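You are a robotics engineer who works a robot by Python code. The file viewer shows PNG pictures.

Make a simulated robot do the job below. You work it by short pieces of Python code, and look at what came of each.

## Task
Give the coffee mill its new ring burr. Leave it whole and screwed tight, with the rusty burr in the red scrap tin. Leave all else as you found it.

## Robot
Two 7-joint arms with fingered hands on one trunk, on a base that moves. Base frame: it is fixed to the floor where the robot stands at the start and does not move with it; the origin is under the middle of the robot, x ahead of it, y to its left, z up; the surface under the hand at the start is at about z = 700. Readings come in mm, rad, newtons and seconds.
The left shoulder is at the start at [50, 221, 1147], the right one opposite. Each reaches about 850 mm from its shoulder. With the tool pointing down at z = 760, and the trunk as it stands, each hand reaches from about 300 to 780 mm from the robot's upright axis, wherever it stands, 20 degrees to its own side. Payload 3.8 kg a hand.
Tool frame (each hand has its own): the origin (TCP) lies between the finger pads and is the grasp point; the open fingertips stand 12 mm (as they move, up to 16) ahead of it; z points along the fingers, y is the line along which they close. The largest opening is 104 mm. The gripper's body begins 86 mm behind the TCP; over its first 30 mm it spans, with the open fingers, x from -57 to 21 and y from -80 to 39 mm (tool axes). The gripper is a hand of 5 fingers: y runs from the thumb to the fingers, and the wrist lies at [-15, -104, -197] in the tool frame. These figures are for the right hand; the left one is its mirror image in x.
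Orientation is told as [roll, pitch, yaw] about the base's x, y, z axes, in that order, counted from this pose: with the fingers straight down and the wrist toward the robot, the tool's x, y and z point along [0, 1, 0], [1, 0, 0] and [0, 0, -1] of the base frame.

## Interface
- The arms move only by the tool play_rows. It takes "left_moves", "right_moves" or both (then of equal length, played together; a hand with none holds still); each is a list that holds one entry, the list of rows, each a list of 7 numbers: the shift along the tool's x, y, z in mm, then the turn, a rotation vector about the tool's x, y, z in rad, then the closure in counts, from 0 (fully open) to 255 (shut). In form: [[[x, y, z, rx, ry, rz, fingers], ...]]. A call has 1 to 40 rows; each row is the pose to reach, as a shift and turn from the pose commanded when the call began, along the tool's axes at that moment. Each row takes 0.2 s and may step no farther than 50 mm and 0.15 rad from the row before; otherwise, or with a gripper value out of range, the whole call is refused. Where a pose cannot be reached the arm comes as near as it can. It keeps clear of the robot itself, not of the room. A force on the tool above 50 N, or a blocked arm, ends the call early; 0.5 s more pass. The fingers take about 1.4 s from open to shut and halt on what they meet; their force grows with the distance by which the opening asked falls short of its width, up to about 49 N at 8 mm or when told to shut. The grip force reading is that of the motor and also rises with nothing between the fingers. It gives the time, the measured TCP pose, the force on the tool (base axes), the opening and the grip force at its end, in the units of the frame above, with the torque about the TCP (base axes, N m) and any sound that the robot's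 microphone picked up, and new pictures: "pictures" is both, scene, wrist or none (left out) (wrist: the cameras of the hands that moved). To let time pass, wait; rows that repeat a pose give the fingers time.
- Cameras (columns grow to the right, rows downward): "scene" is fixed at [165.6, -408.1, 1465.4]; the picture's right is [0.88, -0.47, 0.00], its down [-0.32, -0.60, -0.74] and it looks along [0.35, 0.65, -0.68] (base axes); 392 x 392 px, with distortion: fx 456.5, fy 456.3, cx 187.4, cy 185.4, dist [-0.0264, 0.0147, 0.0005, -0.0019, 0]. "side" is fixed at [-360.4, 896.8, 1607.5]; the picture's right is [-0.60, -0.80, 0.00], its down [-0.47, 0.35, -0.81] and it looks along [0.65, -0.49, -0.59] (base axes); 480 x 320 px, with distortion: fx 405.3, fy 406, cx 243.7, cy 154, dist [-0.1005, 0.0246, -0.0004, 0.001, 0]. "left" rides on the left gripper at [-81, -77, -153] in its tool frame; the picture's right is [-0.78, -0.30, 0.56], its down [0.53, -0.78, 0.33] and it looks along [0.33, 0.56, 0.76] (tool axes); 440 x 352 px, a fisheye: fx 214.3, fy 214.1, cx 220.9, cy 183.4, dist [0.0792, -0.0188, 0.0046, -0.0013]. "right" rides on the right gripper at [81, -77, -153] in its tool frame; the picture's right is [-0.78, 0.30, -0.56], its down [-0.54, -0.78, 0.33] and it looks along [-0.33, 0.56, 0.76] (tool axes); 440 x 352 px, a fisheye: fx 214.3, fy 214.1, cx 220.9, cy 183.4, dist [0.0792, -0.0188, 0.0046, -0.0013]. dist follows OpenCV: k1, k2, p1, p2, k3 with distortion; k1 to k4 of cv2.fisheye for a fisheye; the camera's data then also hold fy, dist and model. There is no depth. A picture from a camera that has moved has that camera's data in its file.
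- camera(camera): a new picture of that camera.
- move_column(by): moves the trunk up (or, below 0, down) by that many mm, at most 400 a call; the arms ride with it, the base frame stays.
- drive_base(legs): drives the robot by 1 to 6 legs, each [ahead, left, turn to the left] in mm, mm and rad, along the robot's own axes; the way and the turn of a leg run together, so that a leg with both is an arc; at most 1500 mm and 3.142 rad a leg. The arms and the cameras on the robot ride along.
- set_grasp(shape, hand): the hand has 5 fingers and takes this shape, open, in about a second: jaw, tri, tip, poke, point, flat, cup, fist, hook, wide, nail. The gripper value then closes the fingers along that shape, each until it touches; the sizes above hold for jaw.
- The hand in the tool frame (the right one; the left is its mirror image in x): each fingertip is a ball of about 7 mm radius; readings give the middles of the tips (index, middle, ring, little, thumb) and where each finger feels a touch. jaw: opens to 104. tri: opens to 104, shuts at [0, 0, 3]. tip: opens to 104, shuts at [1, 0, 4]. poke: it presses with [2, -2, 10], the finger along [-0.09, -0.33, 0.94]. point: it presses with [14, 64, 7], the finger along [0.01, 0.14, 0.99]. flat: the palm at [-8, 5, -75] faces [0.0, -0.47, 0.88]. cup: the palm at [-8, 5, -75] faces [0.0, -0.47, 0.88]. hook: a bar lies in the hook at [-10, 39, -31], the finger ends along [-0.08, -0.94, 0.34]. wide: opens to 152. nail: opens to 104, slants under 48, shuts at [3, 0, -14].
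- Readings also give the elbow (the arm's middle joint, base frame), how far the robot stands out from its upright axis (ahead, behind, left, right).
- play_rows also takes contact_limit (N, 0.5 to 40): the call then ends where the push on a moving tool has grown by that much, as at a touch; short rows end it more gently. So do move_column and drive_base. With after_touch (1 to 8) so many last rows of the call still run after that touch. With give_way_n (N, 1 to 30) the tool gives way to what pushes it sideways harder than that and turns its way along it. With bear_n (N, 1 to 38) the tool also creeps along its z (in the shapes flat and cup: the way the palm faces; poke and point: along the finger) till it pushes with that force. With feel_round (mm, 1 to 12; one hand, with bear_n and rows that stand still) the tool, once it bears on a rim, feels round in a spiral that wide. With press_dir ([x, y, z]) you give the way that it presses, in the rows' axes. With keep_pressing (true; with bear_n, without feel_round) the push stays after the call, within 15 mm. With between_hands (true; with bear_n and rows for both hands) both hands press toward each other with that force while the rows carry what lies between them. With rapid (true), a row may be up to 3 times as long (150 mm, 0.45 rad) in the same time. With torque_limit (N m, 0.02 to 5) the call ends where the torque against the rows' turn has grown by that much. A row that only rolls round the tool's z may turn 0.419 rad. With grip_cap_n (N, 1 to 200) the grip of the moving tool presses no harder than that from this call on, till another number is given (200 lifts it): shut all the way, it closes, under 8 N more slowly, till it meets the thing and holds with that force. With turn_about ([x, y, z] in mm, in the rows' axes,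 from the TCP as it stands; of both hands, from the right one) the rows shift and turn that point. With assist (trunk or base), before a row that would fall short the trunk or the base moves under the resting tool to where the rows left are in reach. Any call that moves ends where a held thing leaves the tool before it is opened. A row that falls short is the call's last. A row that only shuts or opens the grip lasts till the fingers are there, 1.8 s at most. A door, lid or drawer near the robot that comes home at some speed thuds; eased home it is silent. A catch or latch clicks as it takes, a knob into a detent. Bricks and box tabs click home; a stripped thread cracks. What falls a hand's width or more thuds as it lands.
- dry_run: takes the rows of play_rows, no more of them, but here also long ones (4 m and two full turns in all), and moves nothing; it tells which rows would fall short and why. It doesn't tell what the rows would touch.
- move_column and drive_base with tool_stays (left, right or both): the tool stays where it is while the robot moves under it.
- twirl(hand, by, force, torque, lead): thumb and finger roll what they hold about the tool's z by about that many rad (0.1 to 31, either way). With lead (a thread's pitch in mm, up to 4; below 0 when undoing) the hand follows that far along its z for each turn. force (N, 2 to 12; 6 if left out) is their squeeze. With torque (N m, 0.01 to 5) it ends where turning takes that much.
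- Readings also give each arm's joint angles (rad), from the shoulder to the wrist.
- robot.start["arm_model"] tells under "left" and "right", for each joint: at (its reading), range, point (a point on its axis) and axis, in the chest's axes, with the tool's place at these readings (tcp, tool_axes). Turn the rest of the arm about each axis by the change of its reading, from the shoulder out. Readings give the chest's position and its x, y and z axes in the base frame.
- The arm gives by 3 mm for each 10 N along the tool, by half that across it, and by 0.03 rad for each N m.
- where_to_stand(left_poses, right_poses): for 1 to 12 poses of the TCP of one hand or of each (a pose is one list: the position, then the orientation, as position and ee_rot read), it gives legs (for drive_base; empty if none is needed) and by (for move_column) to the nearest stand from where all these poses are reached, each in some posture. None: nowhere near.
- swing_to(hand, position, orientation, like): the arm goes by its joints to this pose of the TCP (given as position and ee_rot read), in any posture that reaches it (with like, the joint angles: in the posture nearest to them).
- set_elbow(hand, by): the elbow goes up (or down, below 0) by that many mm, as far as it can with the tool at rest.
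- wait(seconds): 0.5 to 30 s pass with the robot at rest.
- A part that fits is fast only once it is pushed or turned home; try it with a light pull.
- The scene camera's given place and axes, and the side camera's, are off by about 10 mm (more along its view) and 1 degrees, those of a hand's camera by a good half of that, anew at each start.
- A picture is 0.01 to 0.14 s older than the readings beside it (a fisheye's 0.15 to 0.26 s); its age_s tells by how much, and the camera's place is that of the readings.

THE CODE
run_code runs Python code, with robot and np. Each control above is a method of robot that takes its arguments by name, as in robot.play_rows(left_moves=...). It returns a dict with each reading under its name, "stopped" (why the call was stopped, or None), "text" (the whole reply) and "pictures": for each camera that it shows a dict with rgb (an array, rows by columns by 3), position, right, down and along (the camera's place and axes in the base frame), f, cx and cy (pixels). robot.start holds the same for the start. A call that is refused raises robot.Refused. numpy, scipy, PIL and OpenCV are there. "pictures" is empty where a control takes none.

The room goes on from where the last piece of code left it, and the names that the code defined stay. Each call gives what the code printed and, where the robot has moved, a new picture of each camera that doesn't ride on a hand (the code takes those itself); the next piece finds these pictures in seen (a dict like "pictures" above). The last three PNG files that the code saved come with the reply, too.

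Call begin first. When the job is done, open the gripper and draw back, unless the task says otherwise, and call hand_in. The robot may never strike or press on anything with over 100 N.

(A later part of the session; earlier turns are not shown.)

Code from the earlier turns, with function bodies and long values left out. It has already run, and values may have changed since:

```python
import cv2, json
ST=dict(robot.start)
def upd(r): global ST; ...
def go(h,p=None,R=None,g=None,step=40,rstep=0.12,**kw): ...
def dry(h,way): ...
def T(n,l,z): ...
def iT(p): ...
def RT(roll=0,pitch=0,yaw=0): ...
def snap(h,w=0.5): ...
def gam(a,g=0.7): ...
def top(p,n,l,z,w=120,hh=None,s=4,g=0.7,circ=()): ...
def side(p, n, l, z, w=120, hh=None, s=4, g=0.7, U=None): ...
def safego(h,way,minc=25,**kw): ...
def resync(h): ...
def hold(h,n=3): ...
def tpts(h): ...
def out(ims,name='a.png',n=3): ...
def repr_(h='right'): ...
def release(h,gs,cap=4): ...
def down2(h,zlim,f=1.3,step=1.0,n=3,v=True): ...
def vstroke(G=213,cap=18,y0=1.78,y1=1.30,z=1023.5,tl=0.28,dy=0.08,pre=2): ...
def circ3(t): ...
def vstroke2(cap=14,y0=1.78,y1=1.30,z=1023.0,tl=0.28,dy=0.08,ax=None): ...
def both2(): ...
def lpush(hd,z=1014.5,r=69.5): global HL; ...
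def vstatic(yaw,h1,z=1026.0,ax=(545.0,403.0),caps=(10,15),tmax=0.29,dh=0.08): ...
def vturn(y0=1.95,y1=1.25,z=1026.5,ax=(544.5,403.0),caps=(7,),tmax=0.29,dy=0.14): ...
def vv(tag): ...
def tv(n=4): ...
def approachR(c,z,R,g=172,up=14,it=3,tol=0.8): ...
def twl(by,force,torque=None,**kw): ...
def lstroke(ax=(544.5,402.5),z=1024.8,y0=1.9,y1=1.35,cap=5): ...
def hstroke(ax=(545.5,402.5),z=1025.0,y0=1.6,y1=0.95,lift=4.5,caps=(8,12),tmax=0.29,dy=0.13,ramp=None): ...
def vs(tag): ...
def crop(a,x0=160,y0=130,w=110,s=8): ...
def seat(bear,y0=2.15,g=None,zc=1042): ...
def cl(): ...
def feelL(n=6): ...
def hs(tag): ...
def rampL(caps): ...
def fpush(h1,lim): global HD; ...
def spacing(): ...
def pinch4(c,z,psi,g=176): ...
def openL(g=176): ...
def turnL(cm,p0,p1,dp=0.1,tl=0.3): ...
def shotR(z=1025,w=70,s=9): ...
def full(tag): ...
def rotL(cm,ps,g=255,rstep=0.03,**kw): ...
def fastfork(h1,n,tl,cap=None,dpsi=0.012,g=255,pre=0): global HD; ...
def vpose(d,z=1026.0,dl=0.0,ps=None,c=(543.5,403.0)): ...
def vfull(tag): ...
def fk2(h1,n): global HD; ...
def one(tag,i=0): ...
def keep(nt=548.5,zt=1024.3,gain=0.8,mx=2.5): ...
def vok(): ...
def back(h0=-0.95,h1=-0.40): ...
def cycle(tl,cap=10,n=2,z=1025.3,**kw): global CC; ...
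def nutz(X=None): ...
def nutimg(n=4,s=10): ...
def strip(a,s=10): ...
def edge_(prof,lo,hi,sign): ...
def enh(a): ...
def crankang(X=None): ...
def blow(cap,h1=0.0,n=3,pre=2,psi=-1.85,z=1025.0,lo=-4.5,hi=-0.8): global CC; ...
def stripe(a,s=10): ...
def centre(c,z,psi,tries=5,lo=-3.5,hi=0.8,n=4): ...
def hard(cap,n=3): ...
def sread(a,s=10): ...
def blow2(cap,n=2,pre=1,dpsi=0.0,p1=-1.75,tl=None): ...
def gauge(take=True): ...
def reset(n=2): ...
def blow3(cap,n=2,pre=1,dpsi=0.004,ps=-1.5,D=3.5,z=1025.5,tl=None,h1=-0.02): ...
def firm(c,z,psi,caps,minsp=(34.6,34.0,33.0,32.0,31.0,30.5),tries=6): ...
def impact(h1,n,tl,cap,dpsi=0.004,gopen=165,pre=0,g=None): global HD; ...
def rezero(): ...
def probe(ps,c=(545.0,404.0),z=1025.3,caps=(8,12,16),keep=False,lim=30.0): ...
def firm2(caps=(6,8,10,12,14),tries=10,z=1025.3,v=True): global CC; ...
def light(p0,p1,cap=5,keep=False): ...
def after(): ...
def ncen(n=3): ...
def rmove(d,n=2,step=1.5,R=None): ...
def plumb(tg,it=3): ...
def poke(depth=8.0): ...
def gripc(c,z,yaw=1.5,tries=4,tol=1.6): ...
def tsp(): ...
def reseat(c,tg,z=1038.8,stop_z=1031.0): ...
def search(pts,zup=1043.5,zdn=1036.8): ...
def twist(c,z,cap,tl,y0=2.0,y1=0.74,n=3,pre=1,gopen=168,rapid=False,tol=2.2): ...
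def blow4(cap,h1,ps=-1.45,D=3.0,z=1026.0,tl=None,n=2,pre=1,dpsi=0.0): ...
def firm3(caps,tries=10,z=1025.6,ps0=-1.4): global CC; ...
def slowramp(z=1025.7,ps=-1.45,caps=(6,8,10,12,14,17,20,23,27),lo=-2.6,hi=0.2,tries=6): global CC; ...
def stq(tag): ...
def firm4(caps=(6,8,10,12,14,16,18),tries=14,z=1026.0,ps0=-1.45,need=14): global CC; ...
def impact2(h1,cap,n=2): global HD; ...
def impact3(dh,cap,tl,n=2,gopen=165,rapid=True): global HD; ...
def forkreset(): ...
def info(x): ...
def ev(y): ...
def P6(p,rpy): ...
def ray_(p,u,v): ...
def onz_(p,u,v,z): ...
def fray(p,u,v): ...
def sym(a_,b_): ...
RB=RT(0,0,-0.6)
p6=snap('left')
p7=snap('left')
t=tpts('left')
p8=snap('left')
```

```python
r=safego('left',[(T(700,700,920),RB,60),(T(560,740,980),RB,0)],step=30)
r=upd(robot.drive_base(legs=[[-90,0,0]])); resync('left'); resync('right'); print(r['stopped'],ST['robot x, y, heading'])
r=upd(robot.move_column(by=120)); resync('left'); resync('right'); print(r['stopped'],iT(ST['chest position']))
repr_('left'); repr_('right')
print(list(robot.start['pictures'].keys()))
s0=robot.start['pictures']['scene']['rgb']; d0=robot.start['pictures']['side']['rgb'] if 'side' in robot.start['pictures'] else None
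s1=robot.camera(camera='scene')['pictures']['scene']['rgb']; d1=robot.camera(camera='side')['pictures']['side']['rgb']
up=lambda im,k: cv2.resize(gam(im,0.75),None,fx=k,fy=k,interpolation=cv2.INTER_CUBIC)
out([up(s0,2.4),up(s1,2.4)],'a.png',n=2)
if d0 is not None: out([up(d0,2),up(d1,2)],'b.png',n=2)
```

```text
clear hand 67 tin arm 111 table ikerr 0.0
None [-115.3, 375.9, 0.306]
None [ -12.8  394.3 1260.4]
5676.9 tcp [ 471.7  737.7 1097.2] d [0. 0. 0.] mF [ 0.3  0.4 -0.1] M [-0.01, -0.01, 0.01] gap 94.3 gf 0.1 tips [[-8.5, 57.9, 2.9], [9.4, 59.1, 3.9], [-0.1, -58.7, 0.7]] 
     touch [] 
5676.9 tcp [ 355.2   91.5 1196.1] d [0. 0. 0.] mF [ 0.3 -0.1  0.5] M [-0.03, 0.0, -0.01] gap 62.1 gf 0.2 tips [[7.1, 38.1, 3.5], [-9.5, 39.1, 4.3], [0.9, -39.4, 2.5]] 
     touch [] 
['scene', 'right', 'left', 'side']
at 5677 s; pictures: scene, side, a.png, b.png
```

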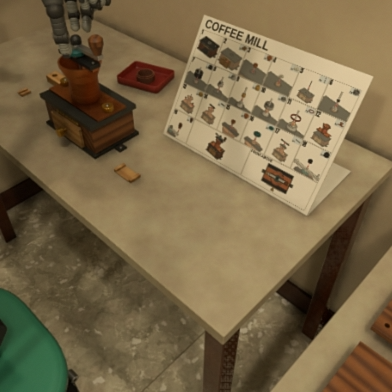

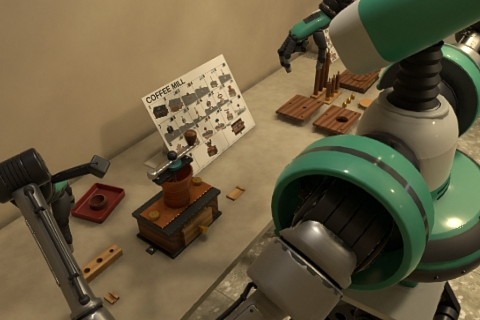

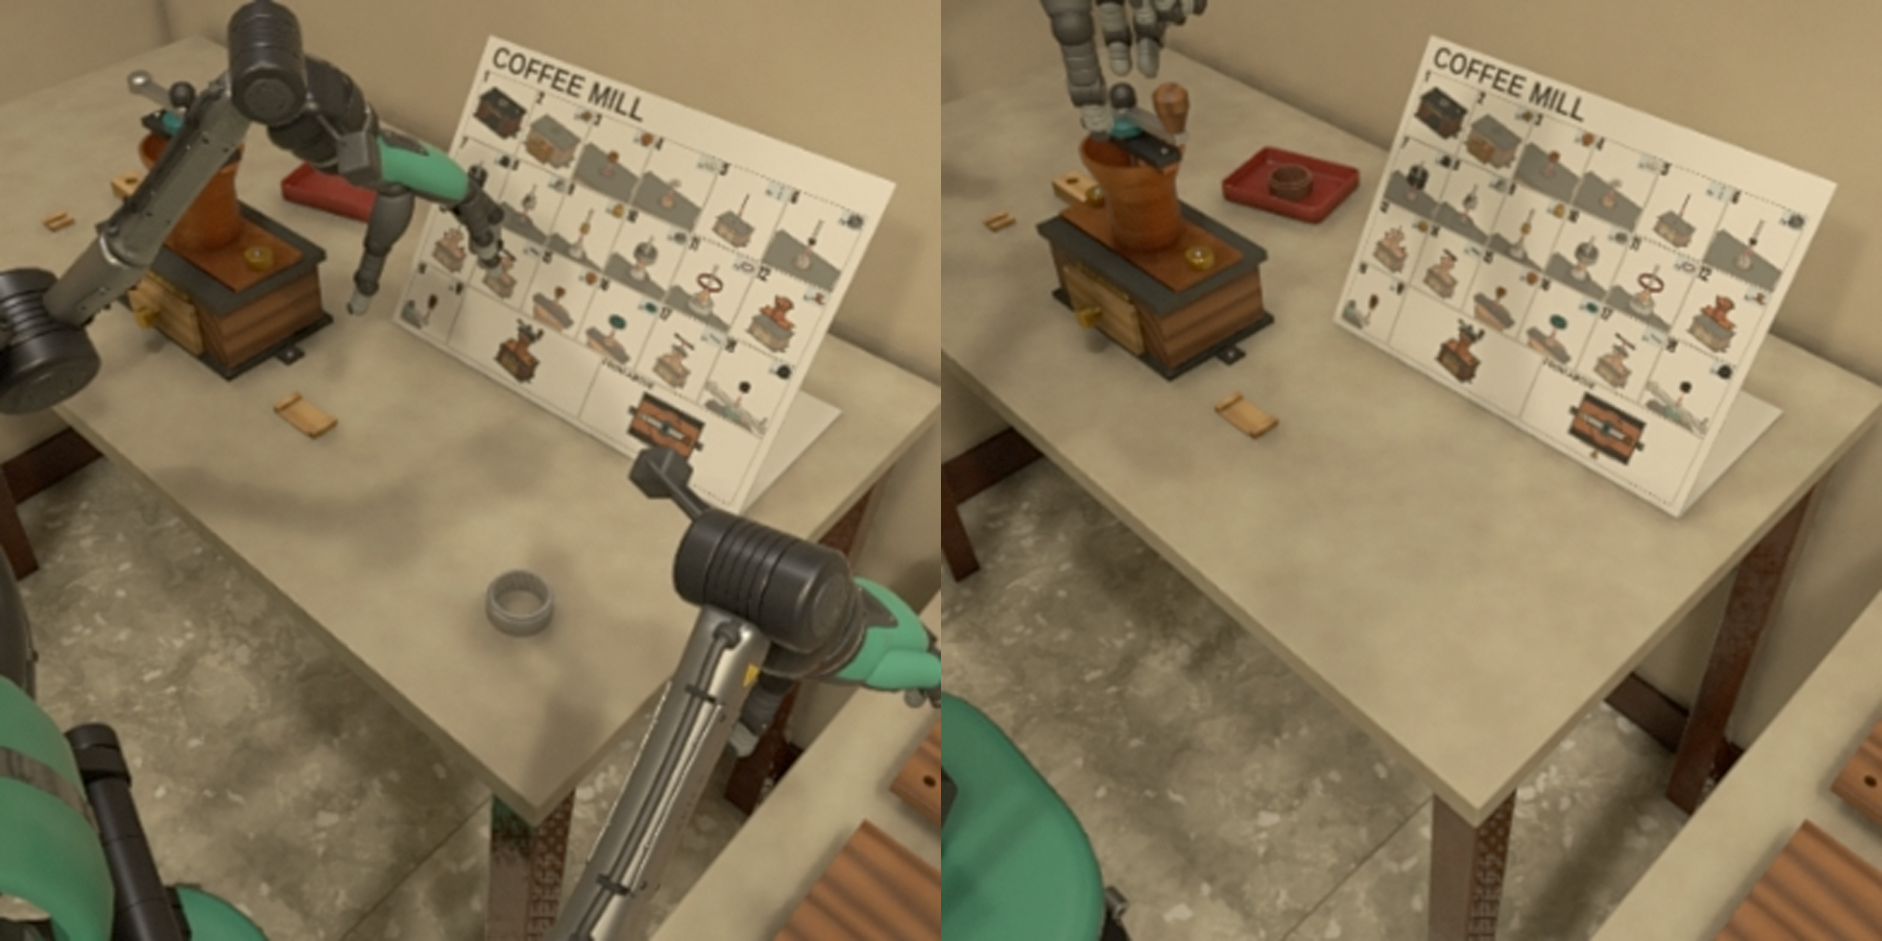

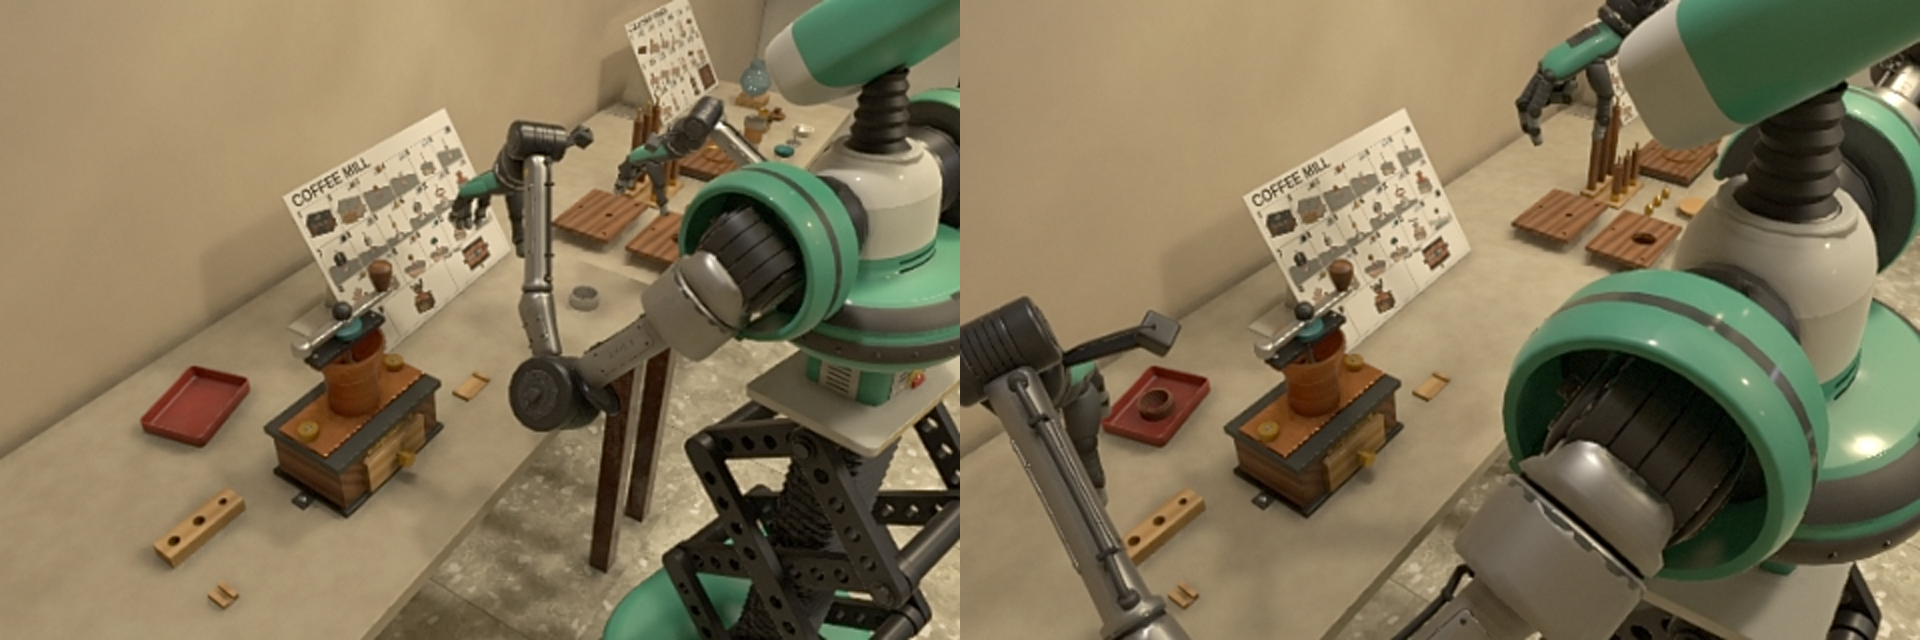

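```python
resync('right'); safego('right',[(T(330,-10,1220),RT(0,0,0.3),0)])
S1=np.mean([robot.camera(camera='scene')['pictures']['scene']['rgb'].astype(float) for i in range(4)],0).astype(np.uint8)
D1=np.mean([robot.camera(camera='side')['pictures']['side']['rgb'].astype(float) for i in range(4)],0).astype(np.uint8)
cr=lambda im,x0,x1,y0,y1,k: cv2.resize(gam(im[y0:y1,x0:x1],0.7),None,fx=k,fy=k,interpolation=cv2.INTER_CUBIC)
out([cr(d0,125,230,122,265,8),cr(D1,125,230,122,265,8)],'a.png',n=2)
out([cr(s0,35,145,20,165,8),cr(S1,35,145,20,165,8)],'b.png',n=2)
```

```text
clear hand 300 crank arm 486 crank ikerr 0.0
at 5681 s; pictures: scene, side, a.png, b.png
```

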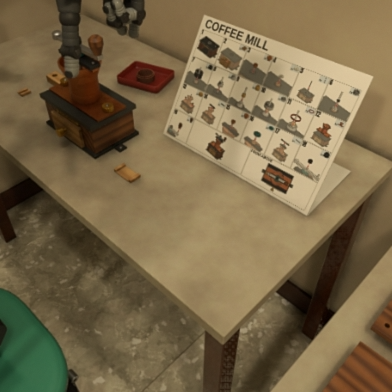

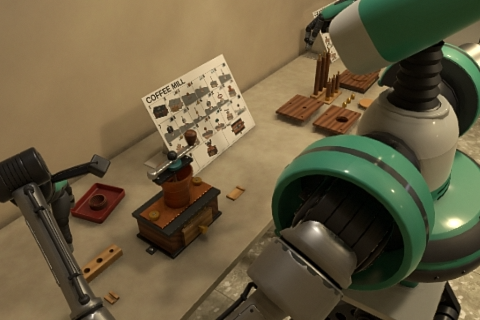

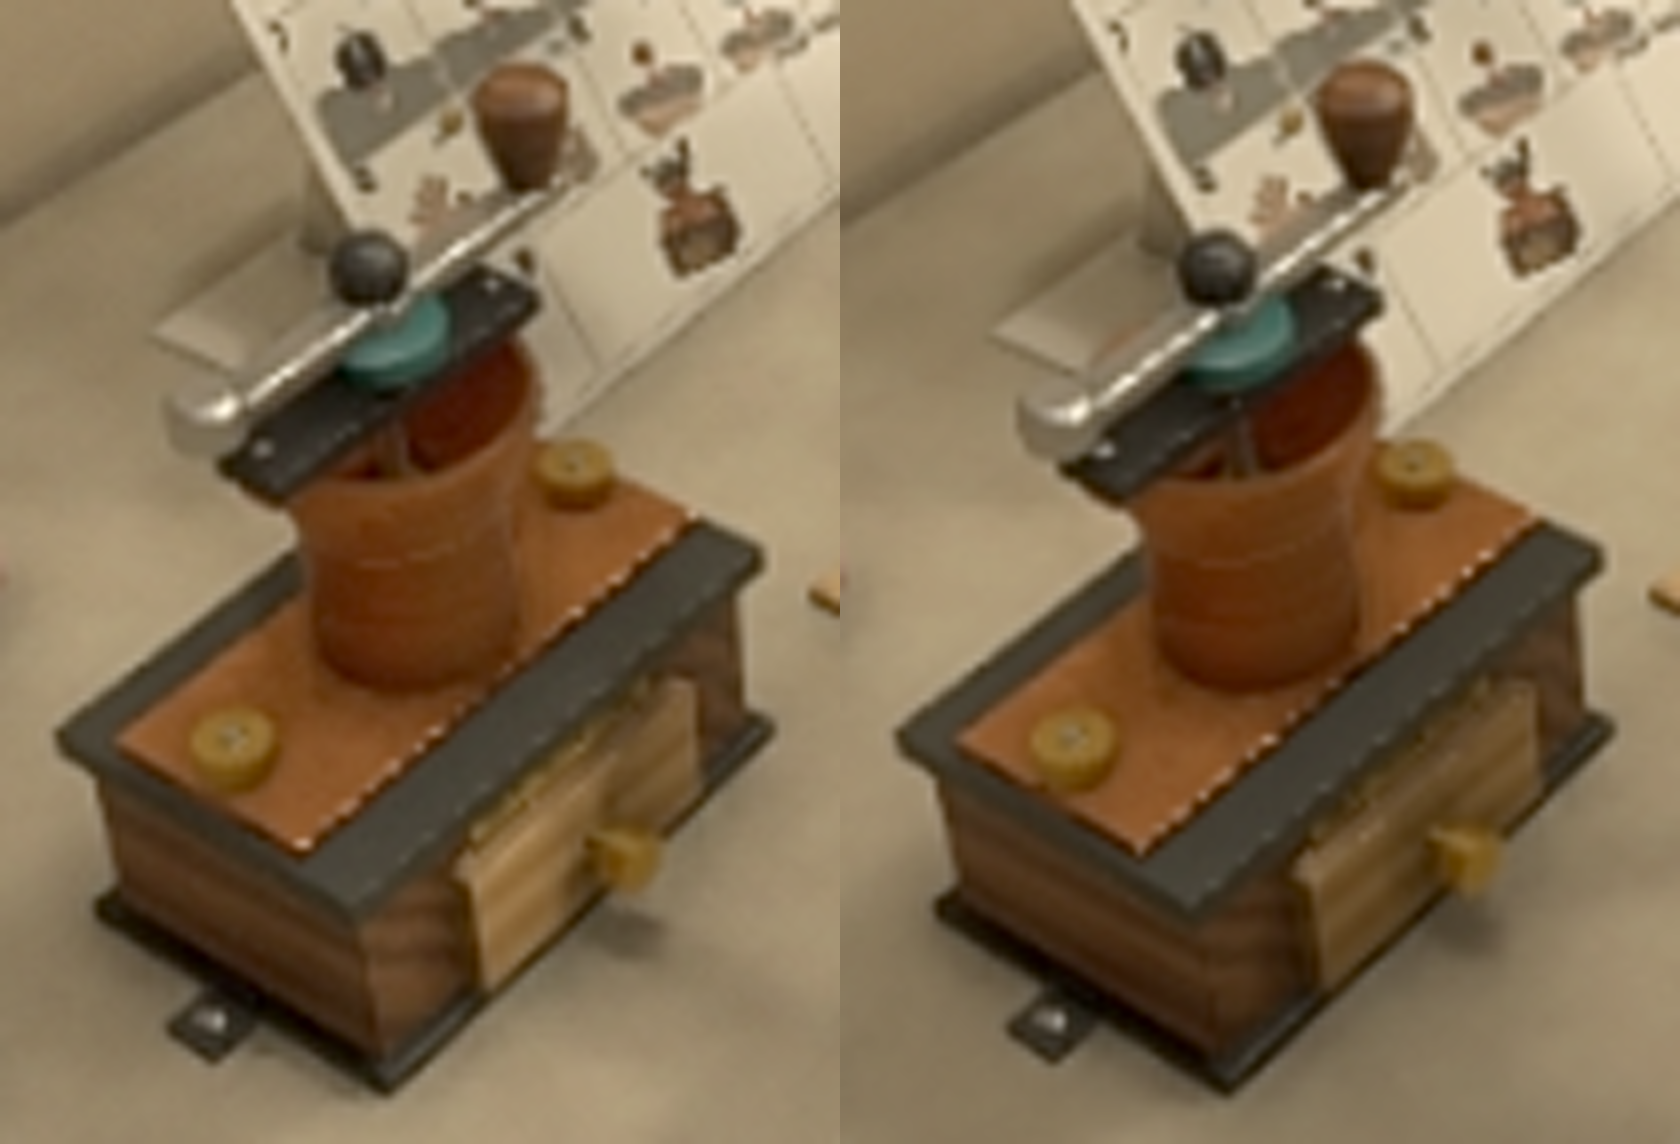

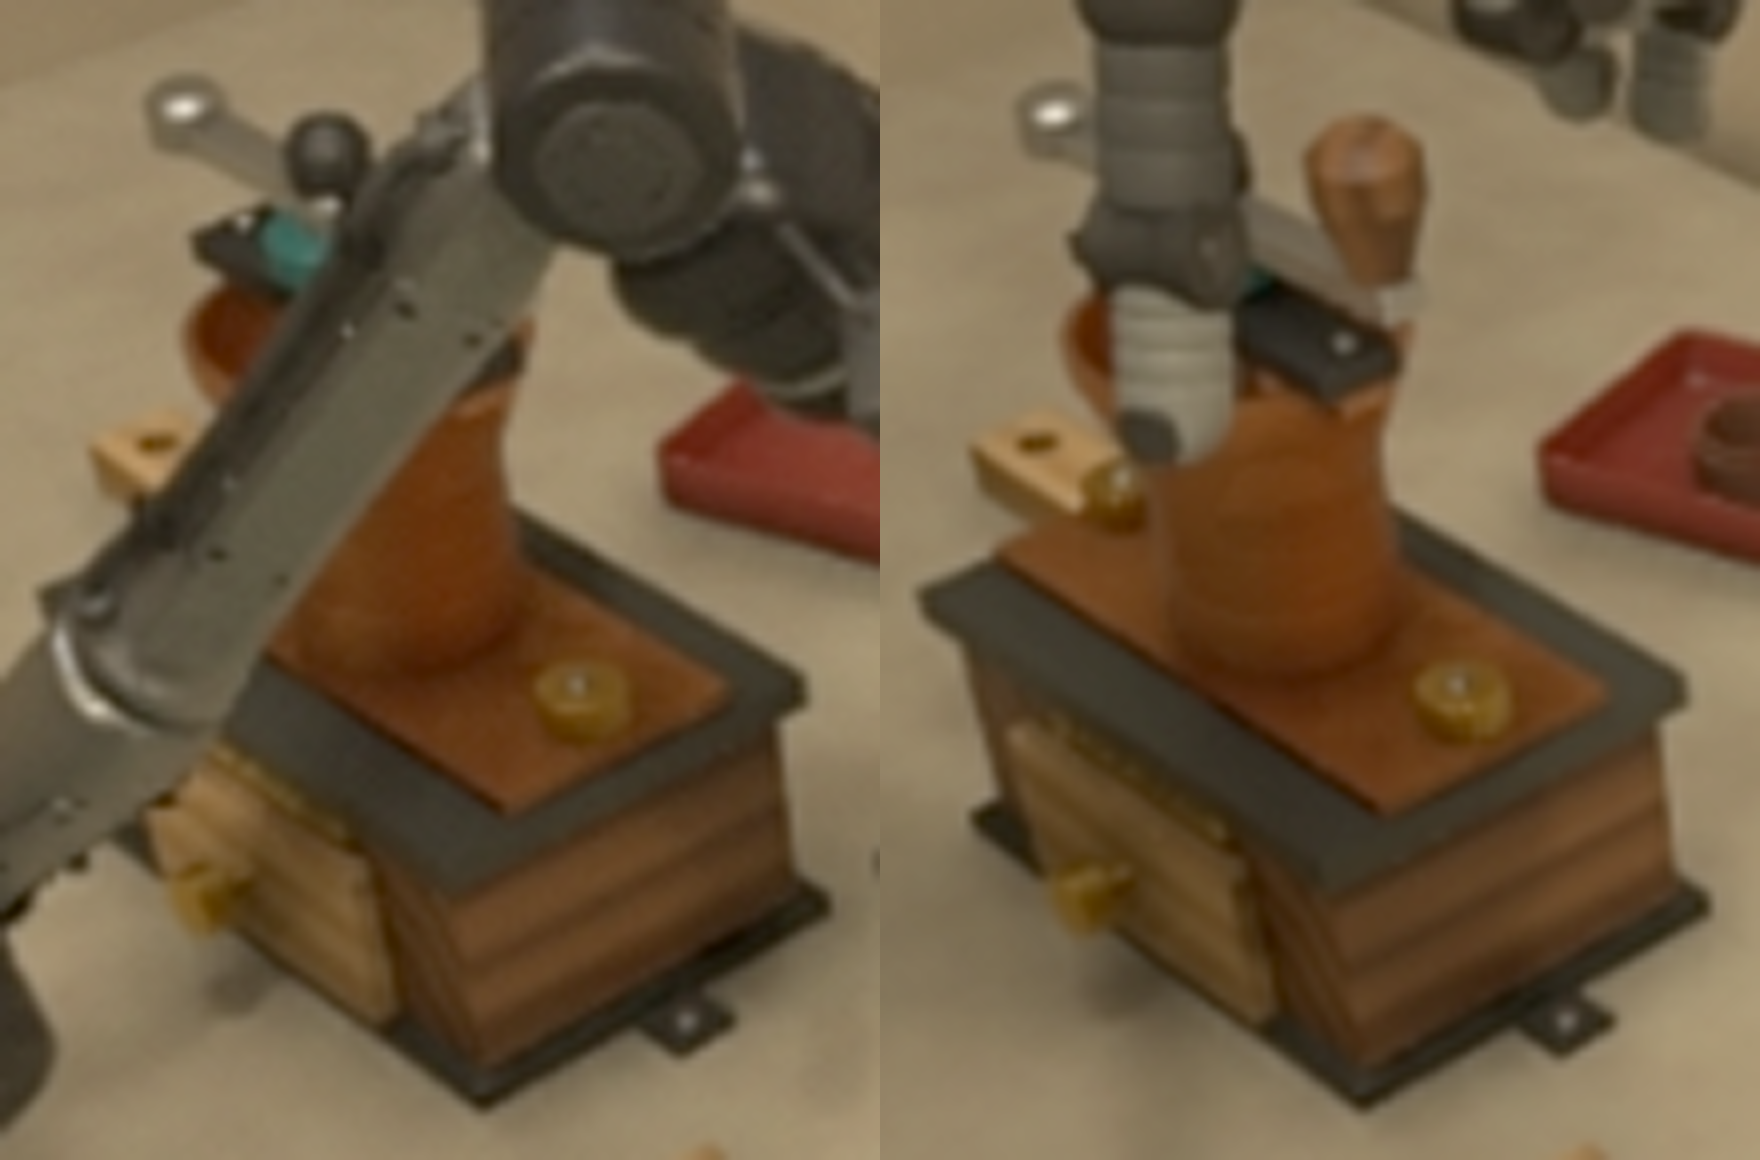

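```python
def shift(a_,b_,x,y,r=4):
    A=cv2.resize(a_.astype(np.float32),None,fx=8,fy=8,interpolation=cv2.INTER_CUBIC); B=cv2.resize(b_.astype(np.float32),None,fx=8,fy=8,interpolation=cv2.INTER_CUBIC)
    X,Y=int(x*8),int(y*8); t=A[Y-r*8:Y+r*8,X-r*8:X+r*8]; s=B[Y-r*8-20:Y+r*8+20,X-r*8-20:X+r*8+20]
    m=cv2.matchTemplate(s,t,cv2.TM_CCOEFF_NORMED); _,v,_,lc=cv2.minMaxLoc(m); return (lc[0]-20)/8,(lc[1]-20)/8,round(v,3)
for nme,(x,y,r) in dict(nut=(369,268,5),disc=(394,355,5),rivL=(262,450,4),rivR=(491,286,3),shaft=(397,450,4),knob=(521,120,6),cw=(205,420,5),bnL=(234,745,6),bnR=(575,470,5),foot=(213,1025,5),hop=(420,680,6)).items():
    print(nme,shift(d0,D1,125+x/8,122+y/8,r))
resync('left')
r=safego('left',[(T(470,620,1060),RT(0,0,-0.8),0),(T(500,530,1090),RT(0,0,-1.0),0)])
pL=snap('left'); print(iT(pL['position']))
out([side(pL,543.5,403,985,160,s=6),gam(cv2.resize(pL['rgb'],(880,704)),0.7)],n=2)
```

```text
nut (1.0, 0.125, 0.968)
disc (0.875, 0.25, 0.97)
rivL (0.625, 0.375, 0.867)
rivR (0.5, 0.125, 0.978)
shaft (0.625, -0.25, 0.895)
knob (0.375, -0.125, 0.986)
cw (1.625, 0.25, 0.978)
bnL (0.0, 0.0, 0.981)
bnR (0.125, 0.125, 0.985)
foot (0.0, 0.0, 0.995)
hop (1.0, -0.5, 0.933)
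clear hand 46 crank arm 245 crank ikerr 0.002
[ 385.9  552.  1239. ]
at 5686 s; pictures: scene, side, a.png
```

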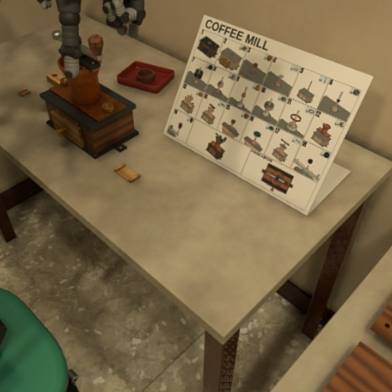

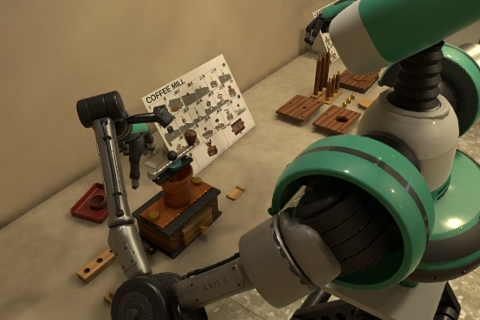

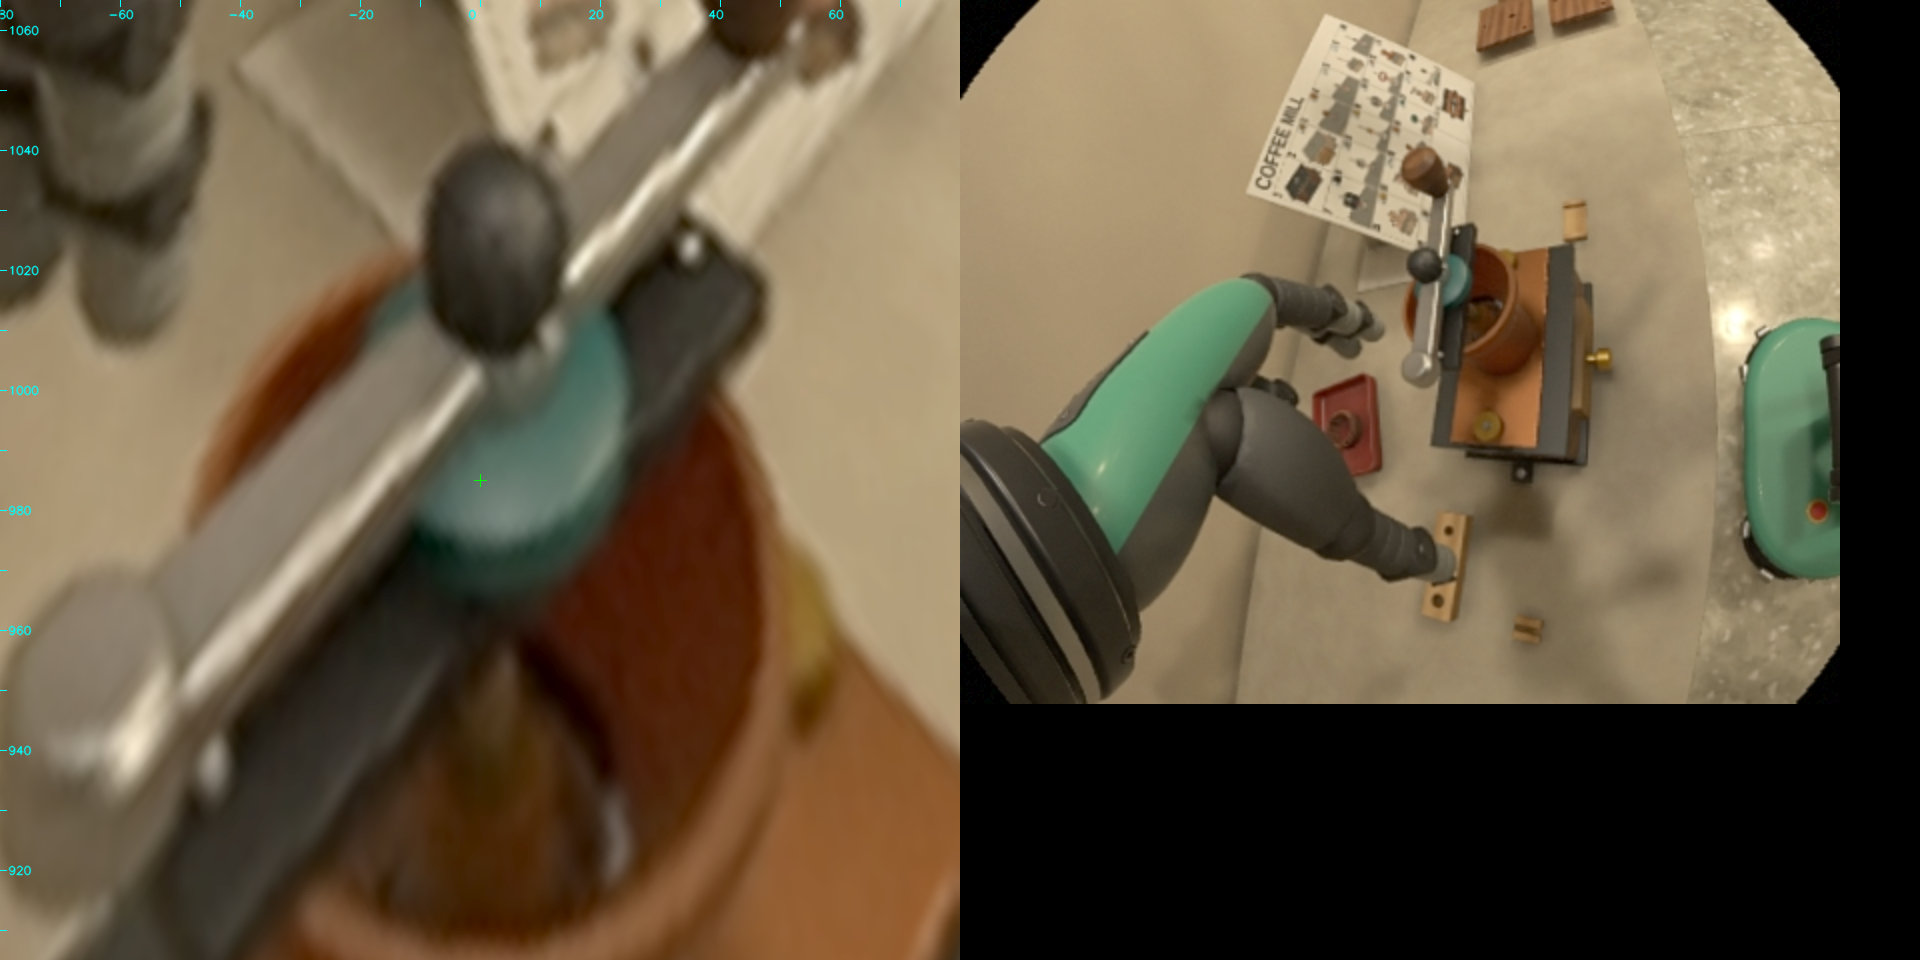

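```python
r=safego('left',[(T(470,620,1100),RT(0,0,-0.7),0),(T(400,740,1130),RT(0,0,-0.2),0)])
resync('right'); safego('right',[(T(300,-40,1150),RT(0,0,0.3),0)])
r=upd(robot.wait(seconds=3)); print(r.get('heard')); repr_('left'); repr_('right')
s1=robot.camera(camera='scene')['pictures']['scene']['rgb']; d1=robot.camera(camera='side')['pictures']['side']['rgb']
out([up(s1,2),up(d1,2)],'a.png',n=2)
```

```text
clear hand 69 crank arm 258 crank ikerr 0.0
clear hand 342 crankp arm 532 table ikerr 0.0
None
5694.4 tcp [ 401.4  739.1 1130.9] d [ 1.4 -0.9  0.9] mF [ 0.1 -0.   0.1] M [-0.01, -0.02, 0.0] gap 94.3 gf 0.0 tips [[-8.5, 57.9, 2.9], [9.4, 59.1, 3.9], [-0.1, -58.7, 0.7]] 
     touch [] 
5694.4 tcp [ 298.9  -40.1 1150.7] d [-1.1 -0.1  0.7] mF [-0.  -0.1 -0.1] M [-0.03, -0.02, 0.03] gap 102.7 gf 0.0 tips [[8.0, 58.1, 2.5], [-9.2, 59.0, 3.7], [1.3, -58.8, 1.5]] 
     touch []
at 5695 s; pictures: scene, side, a.png
```

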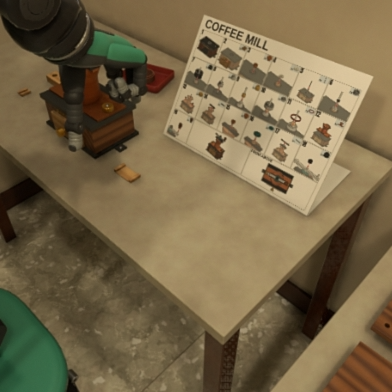

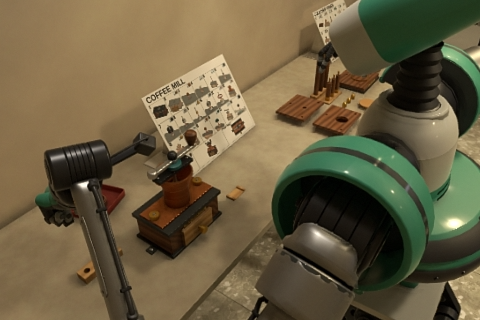

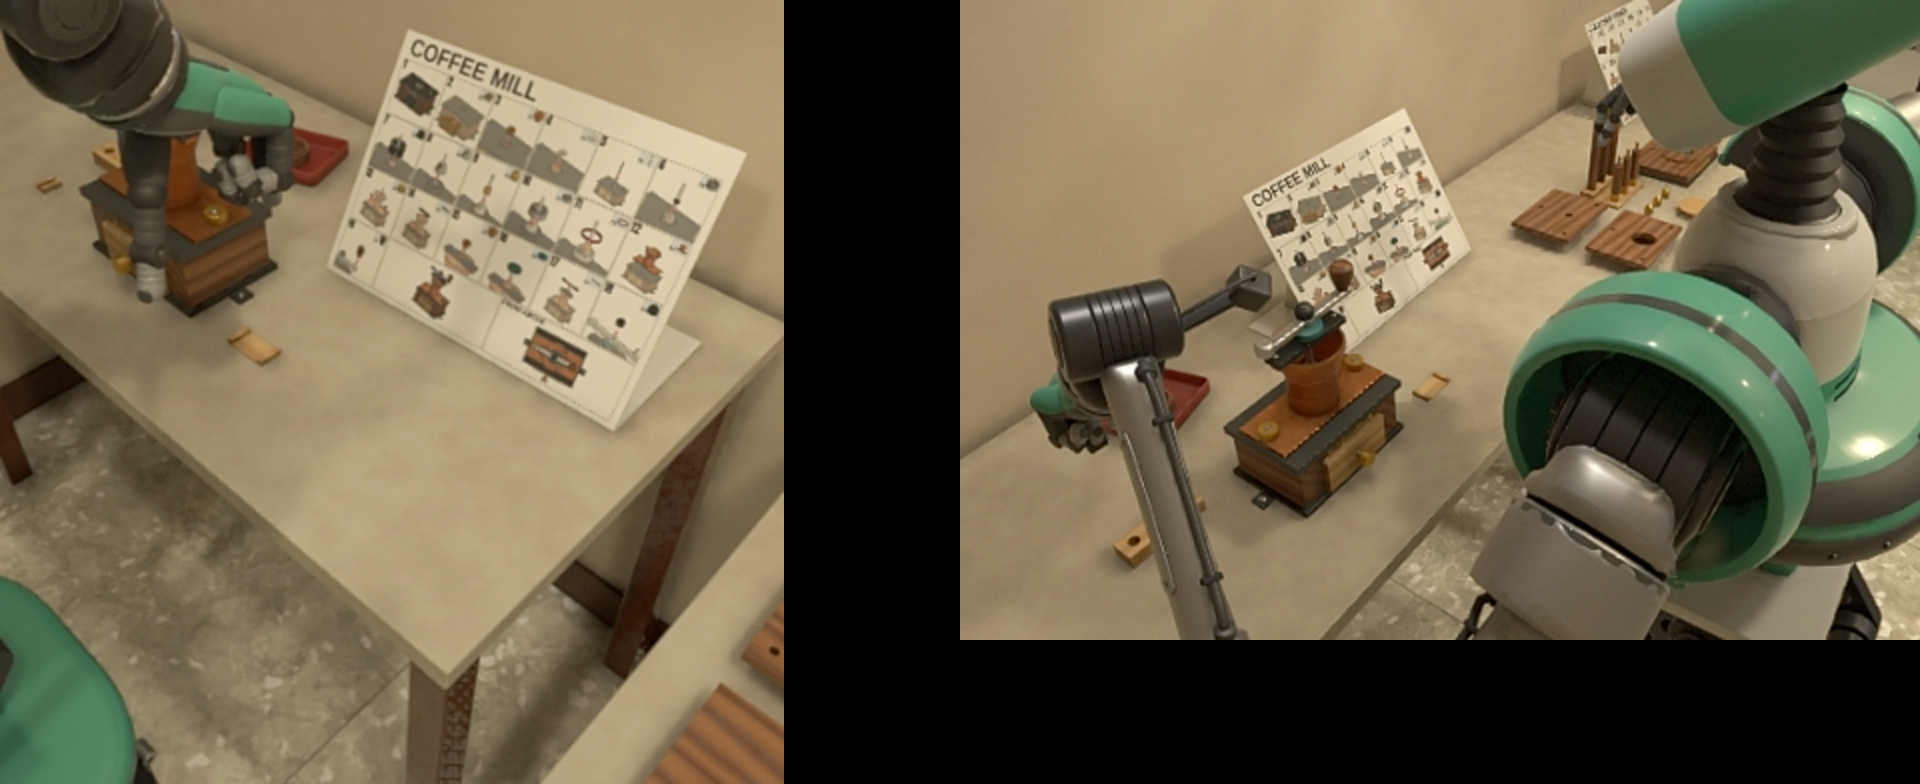

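Request:
hand_in()

```text
Handed in.
```

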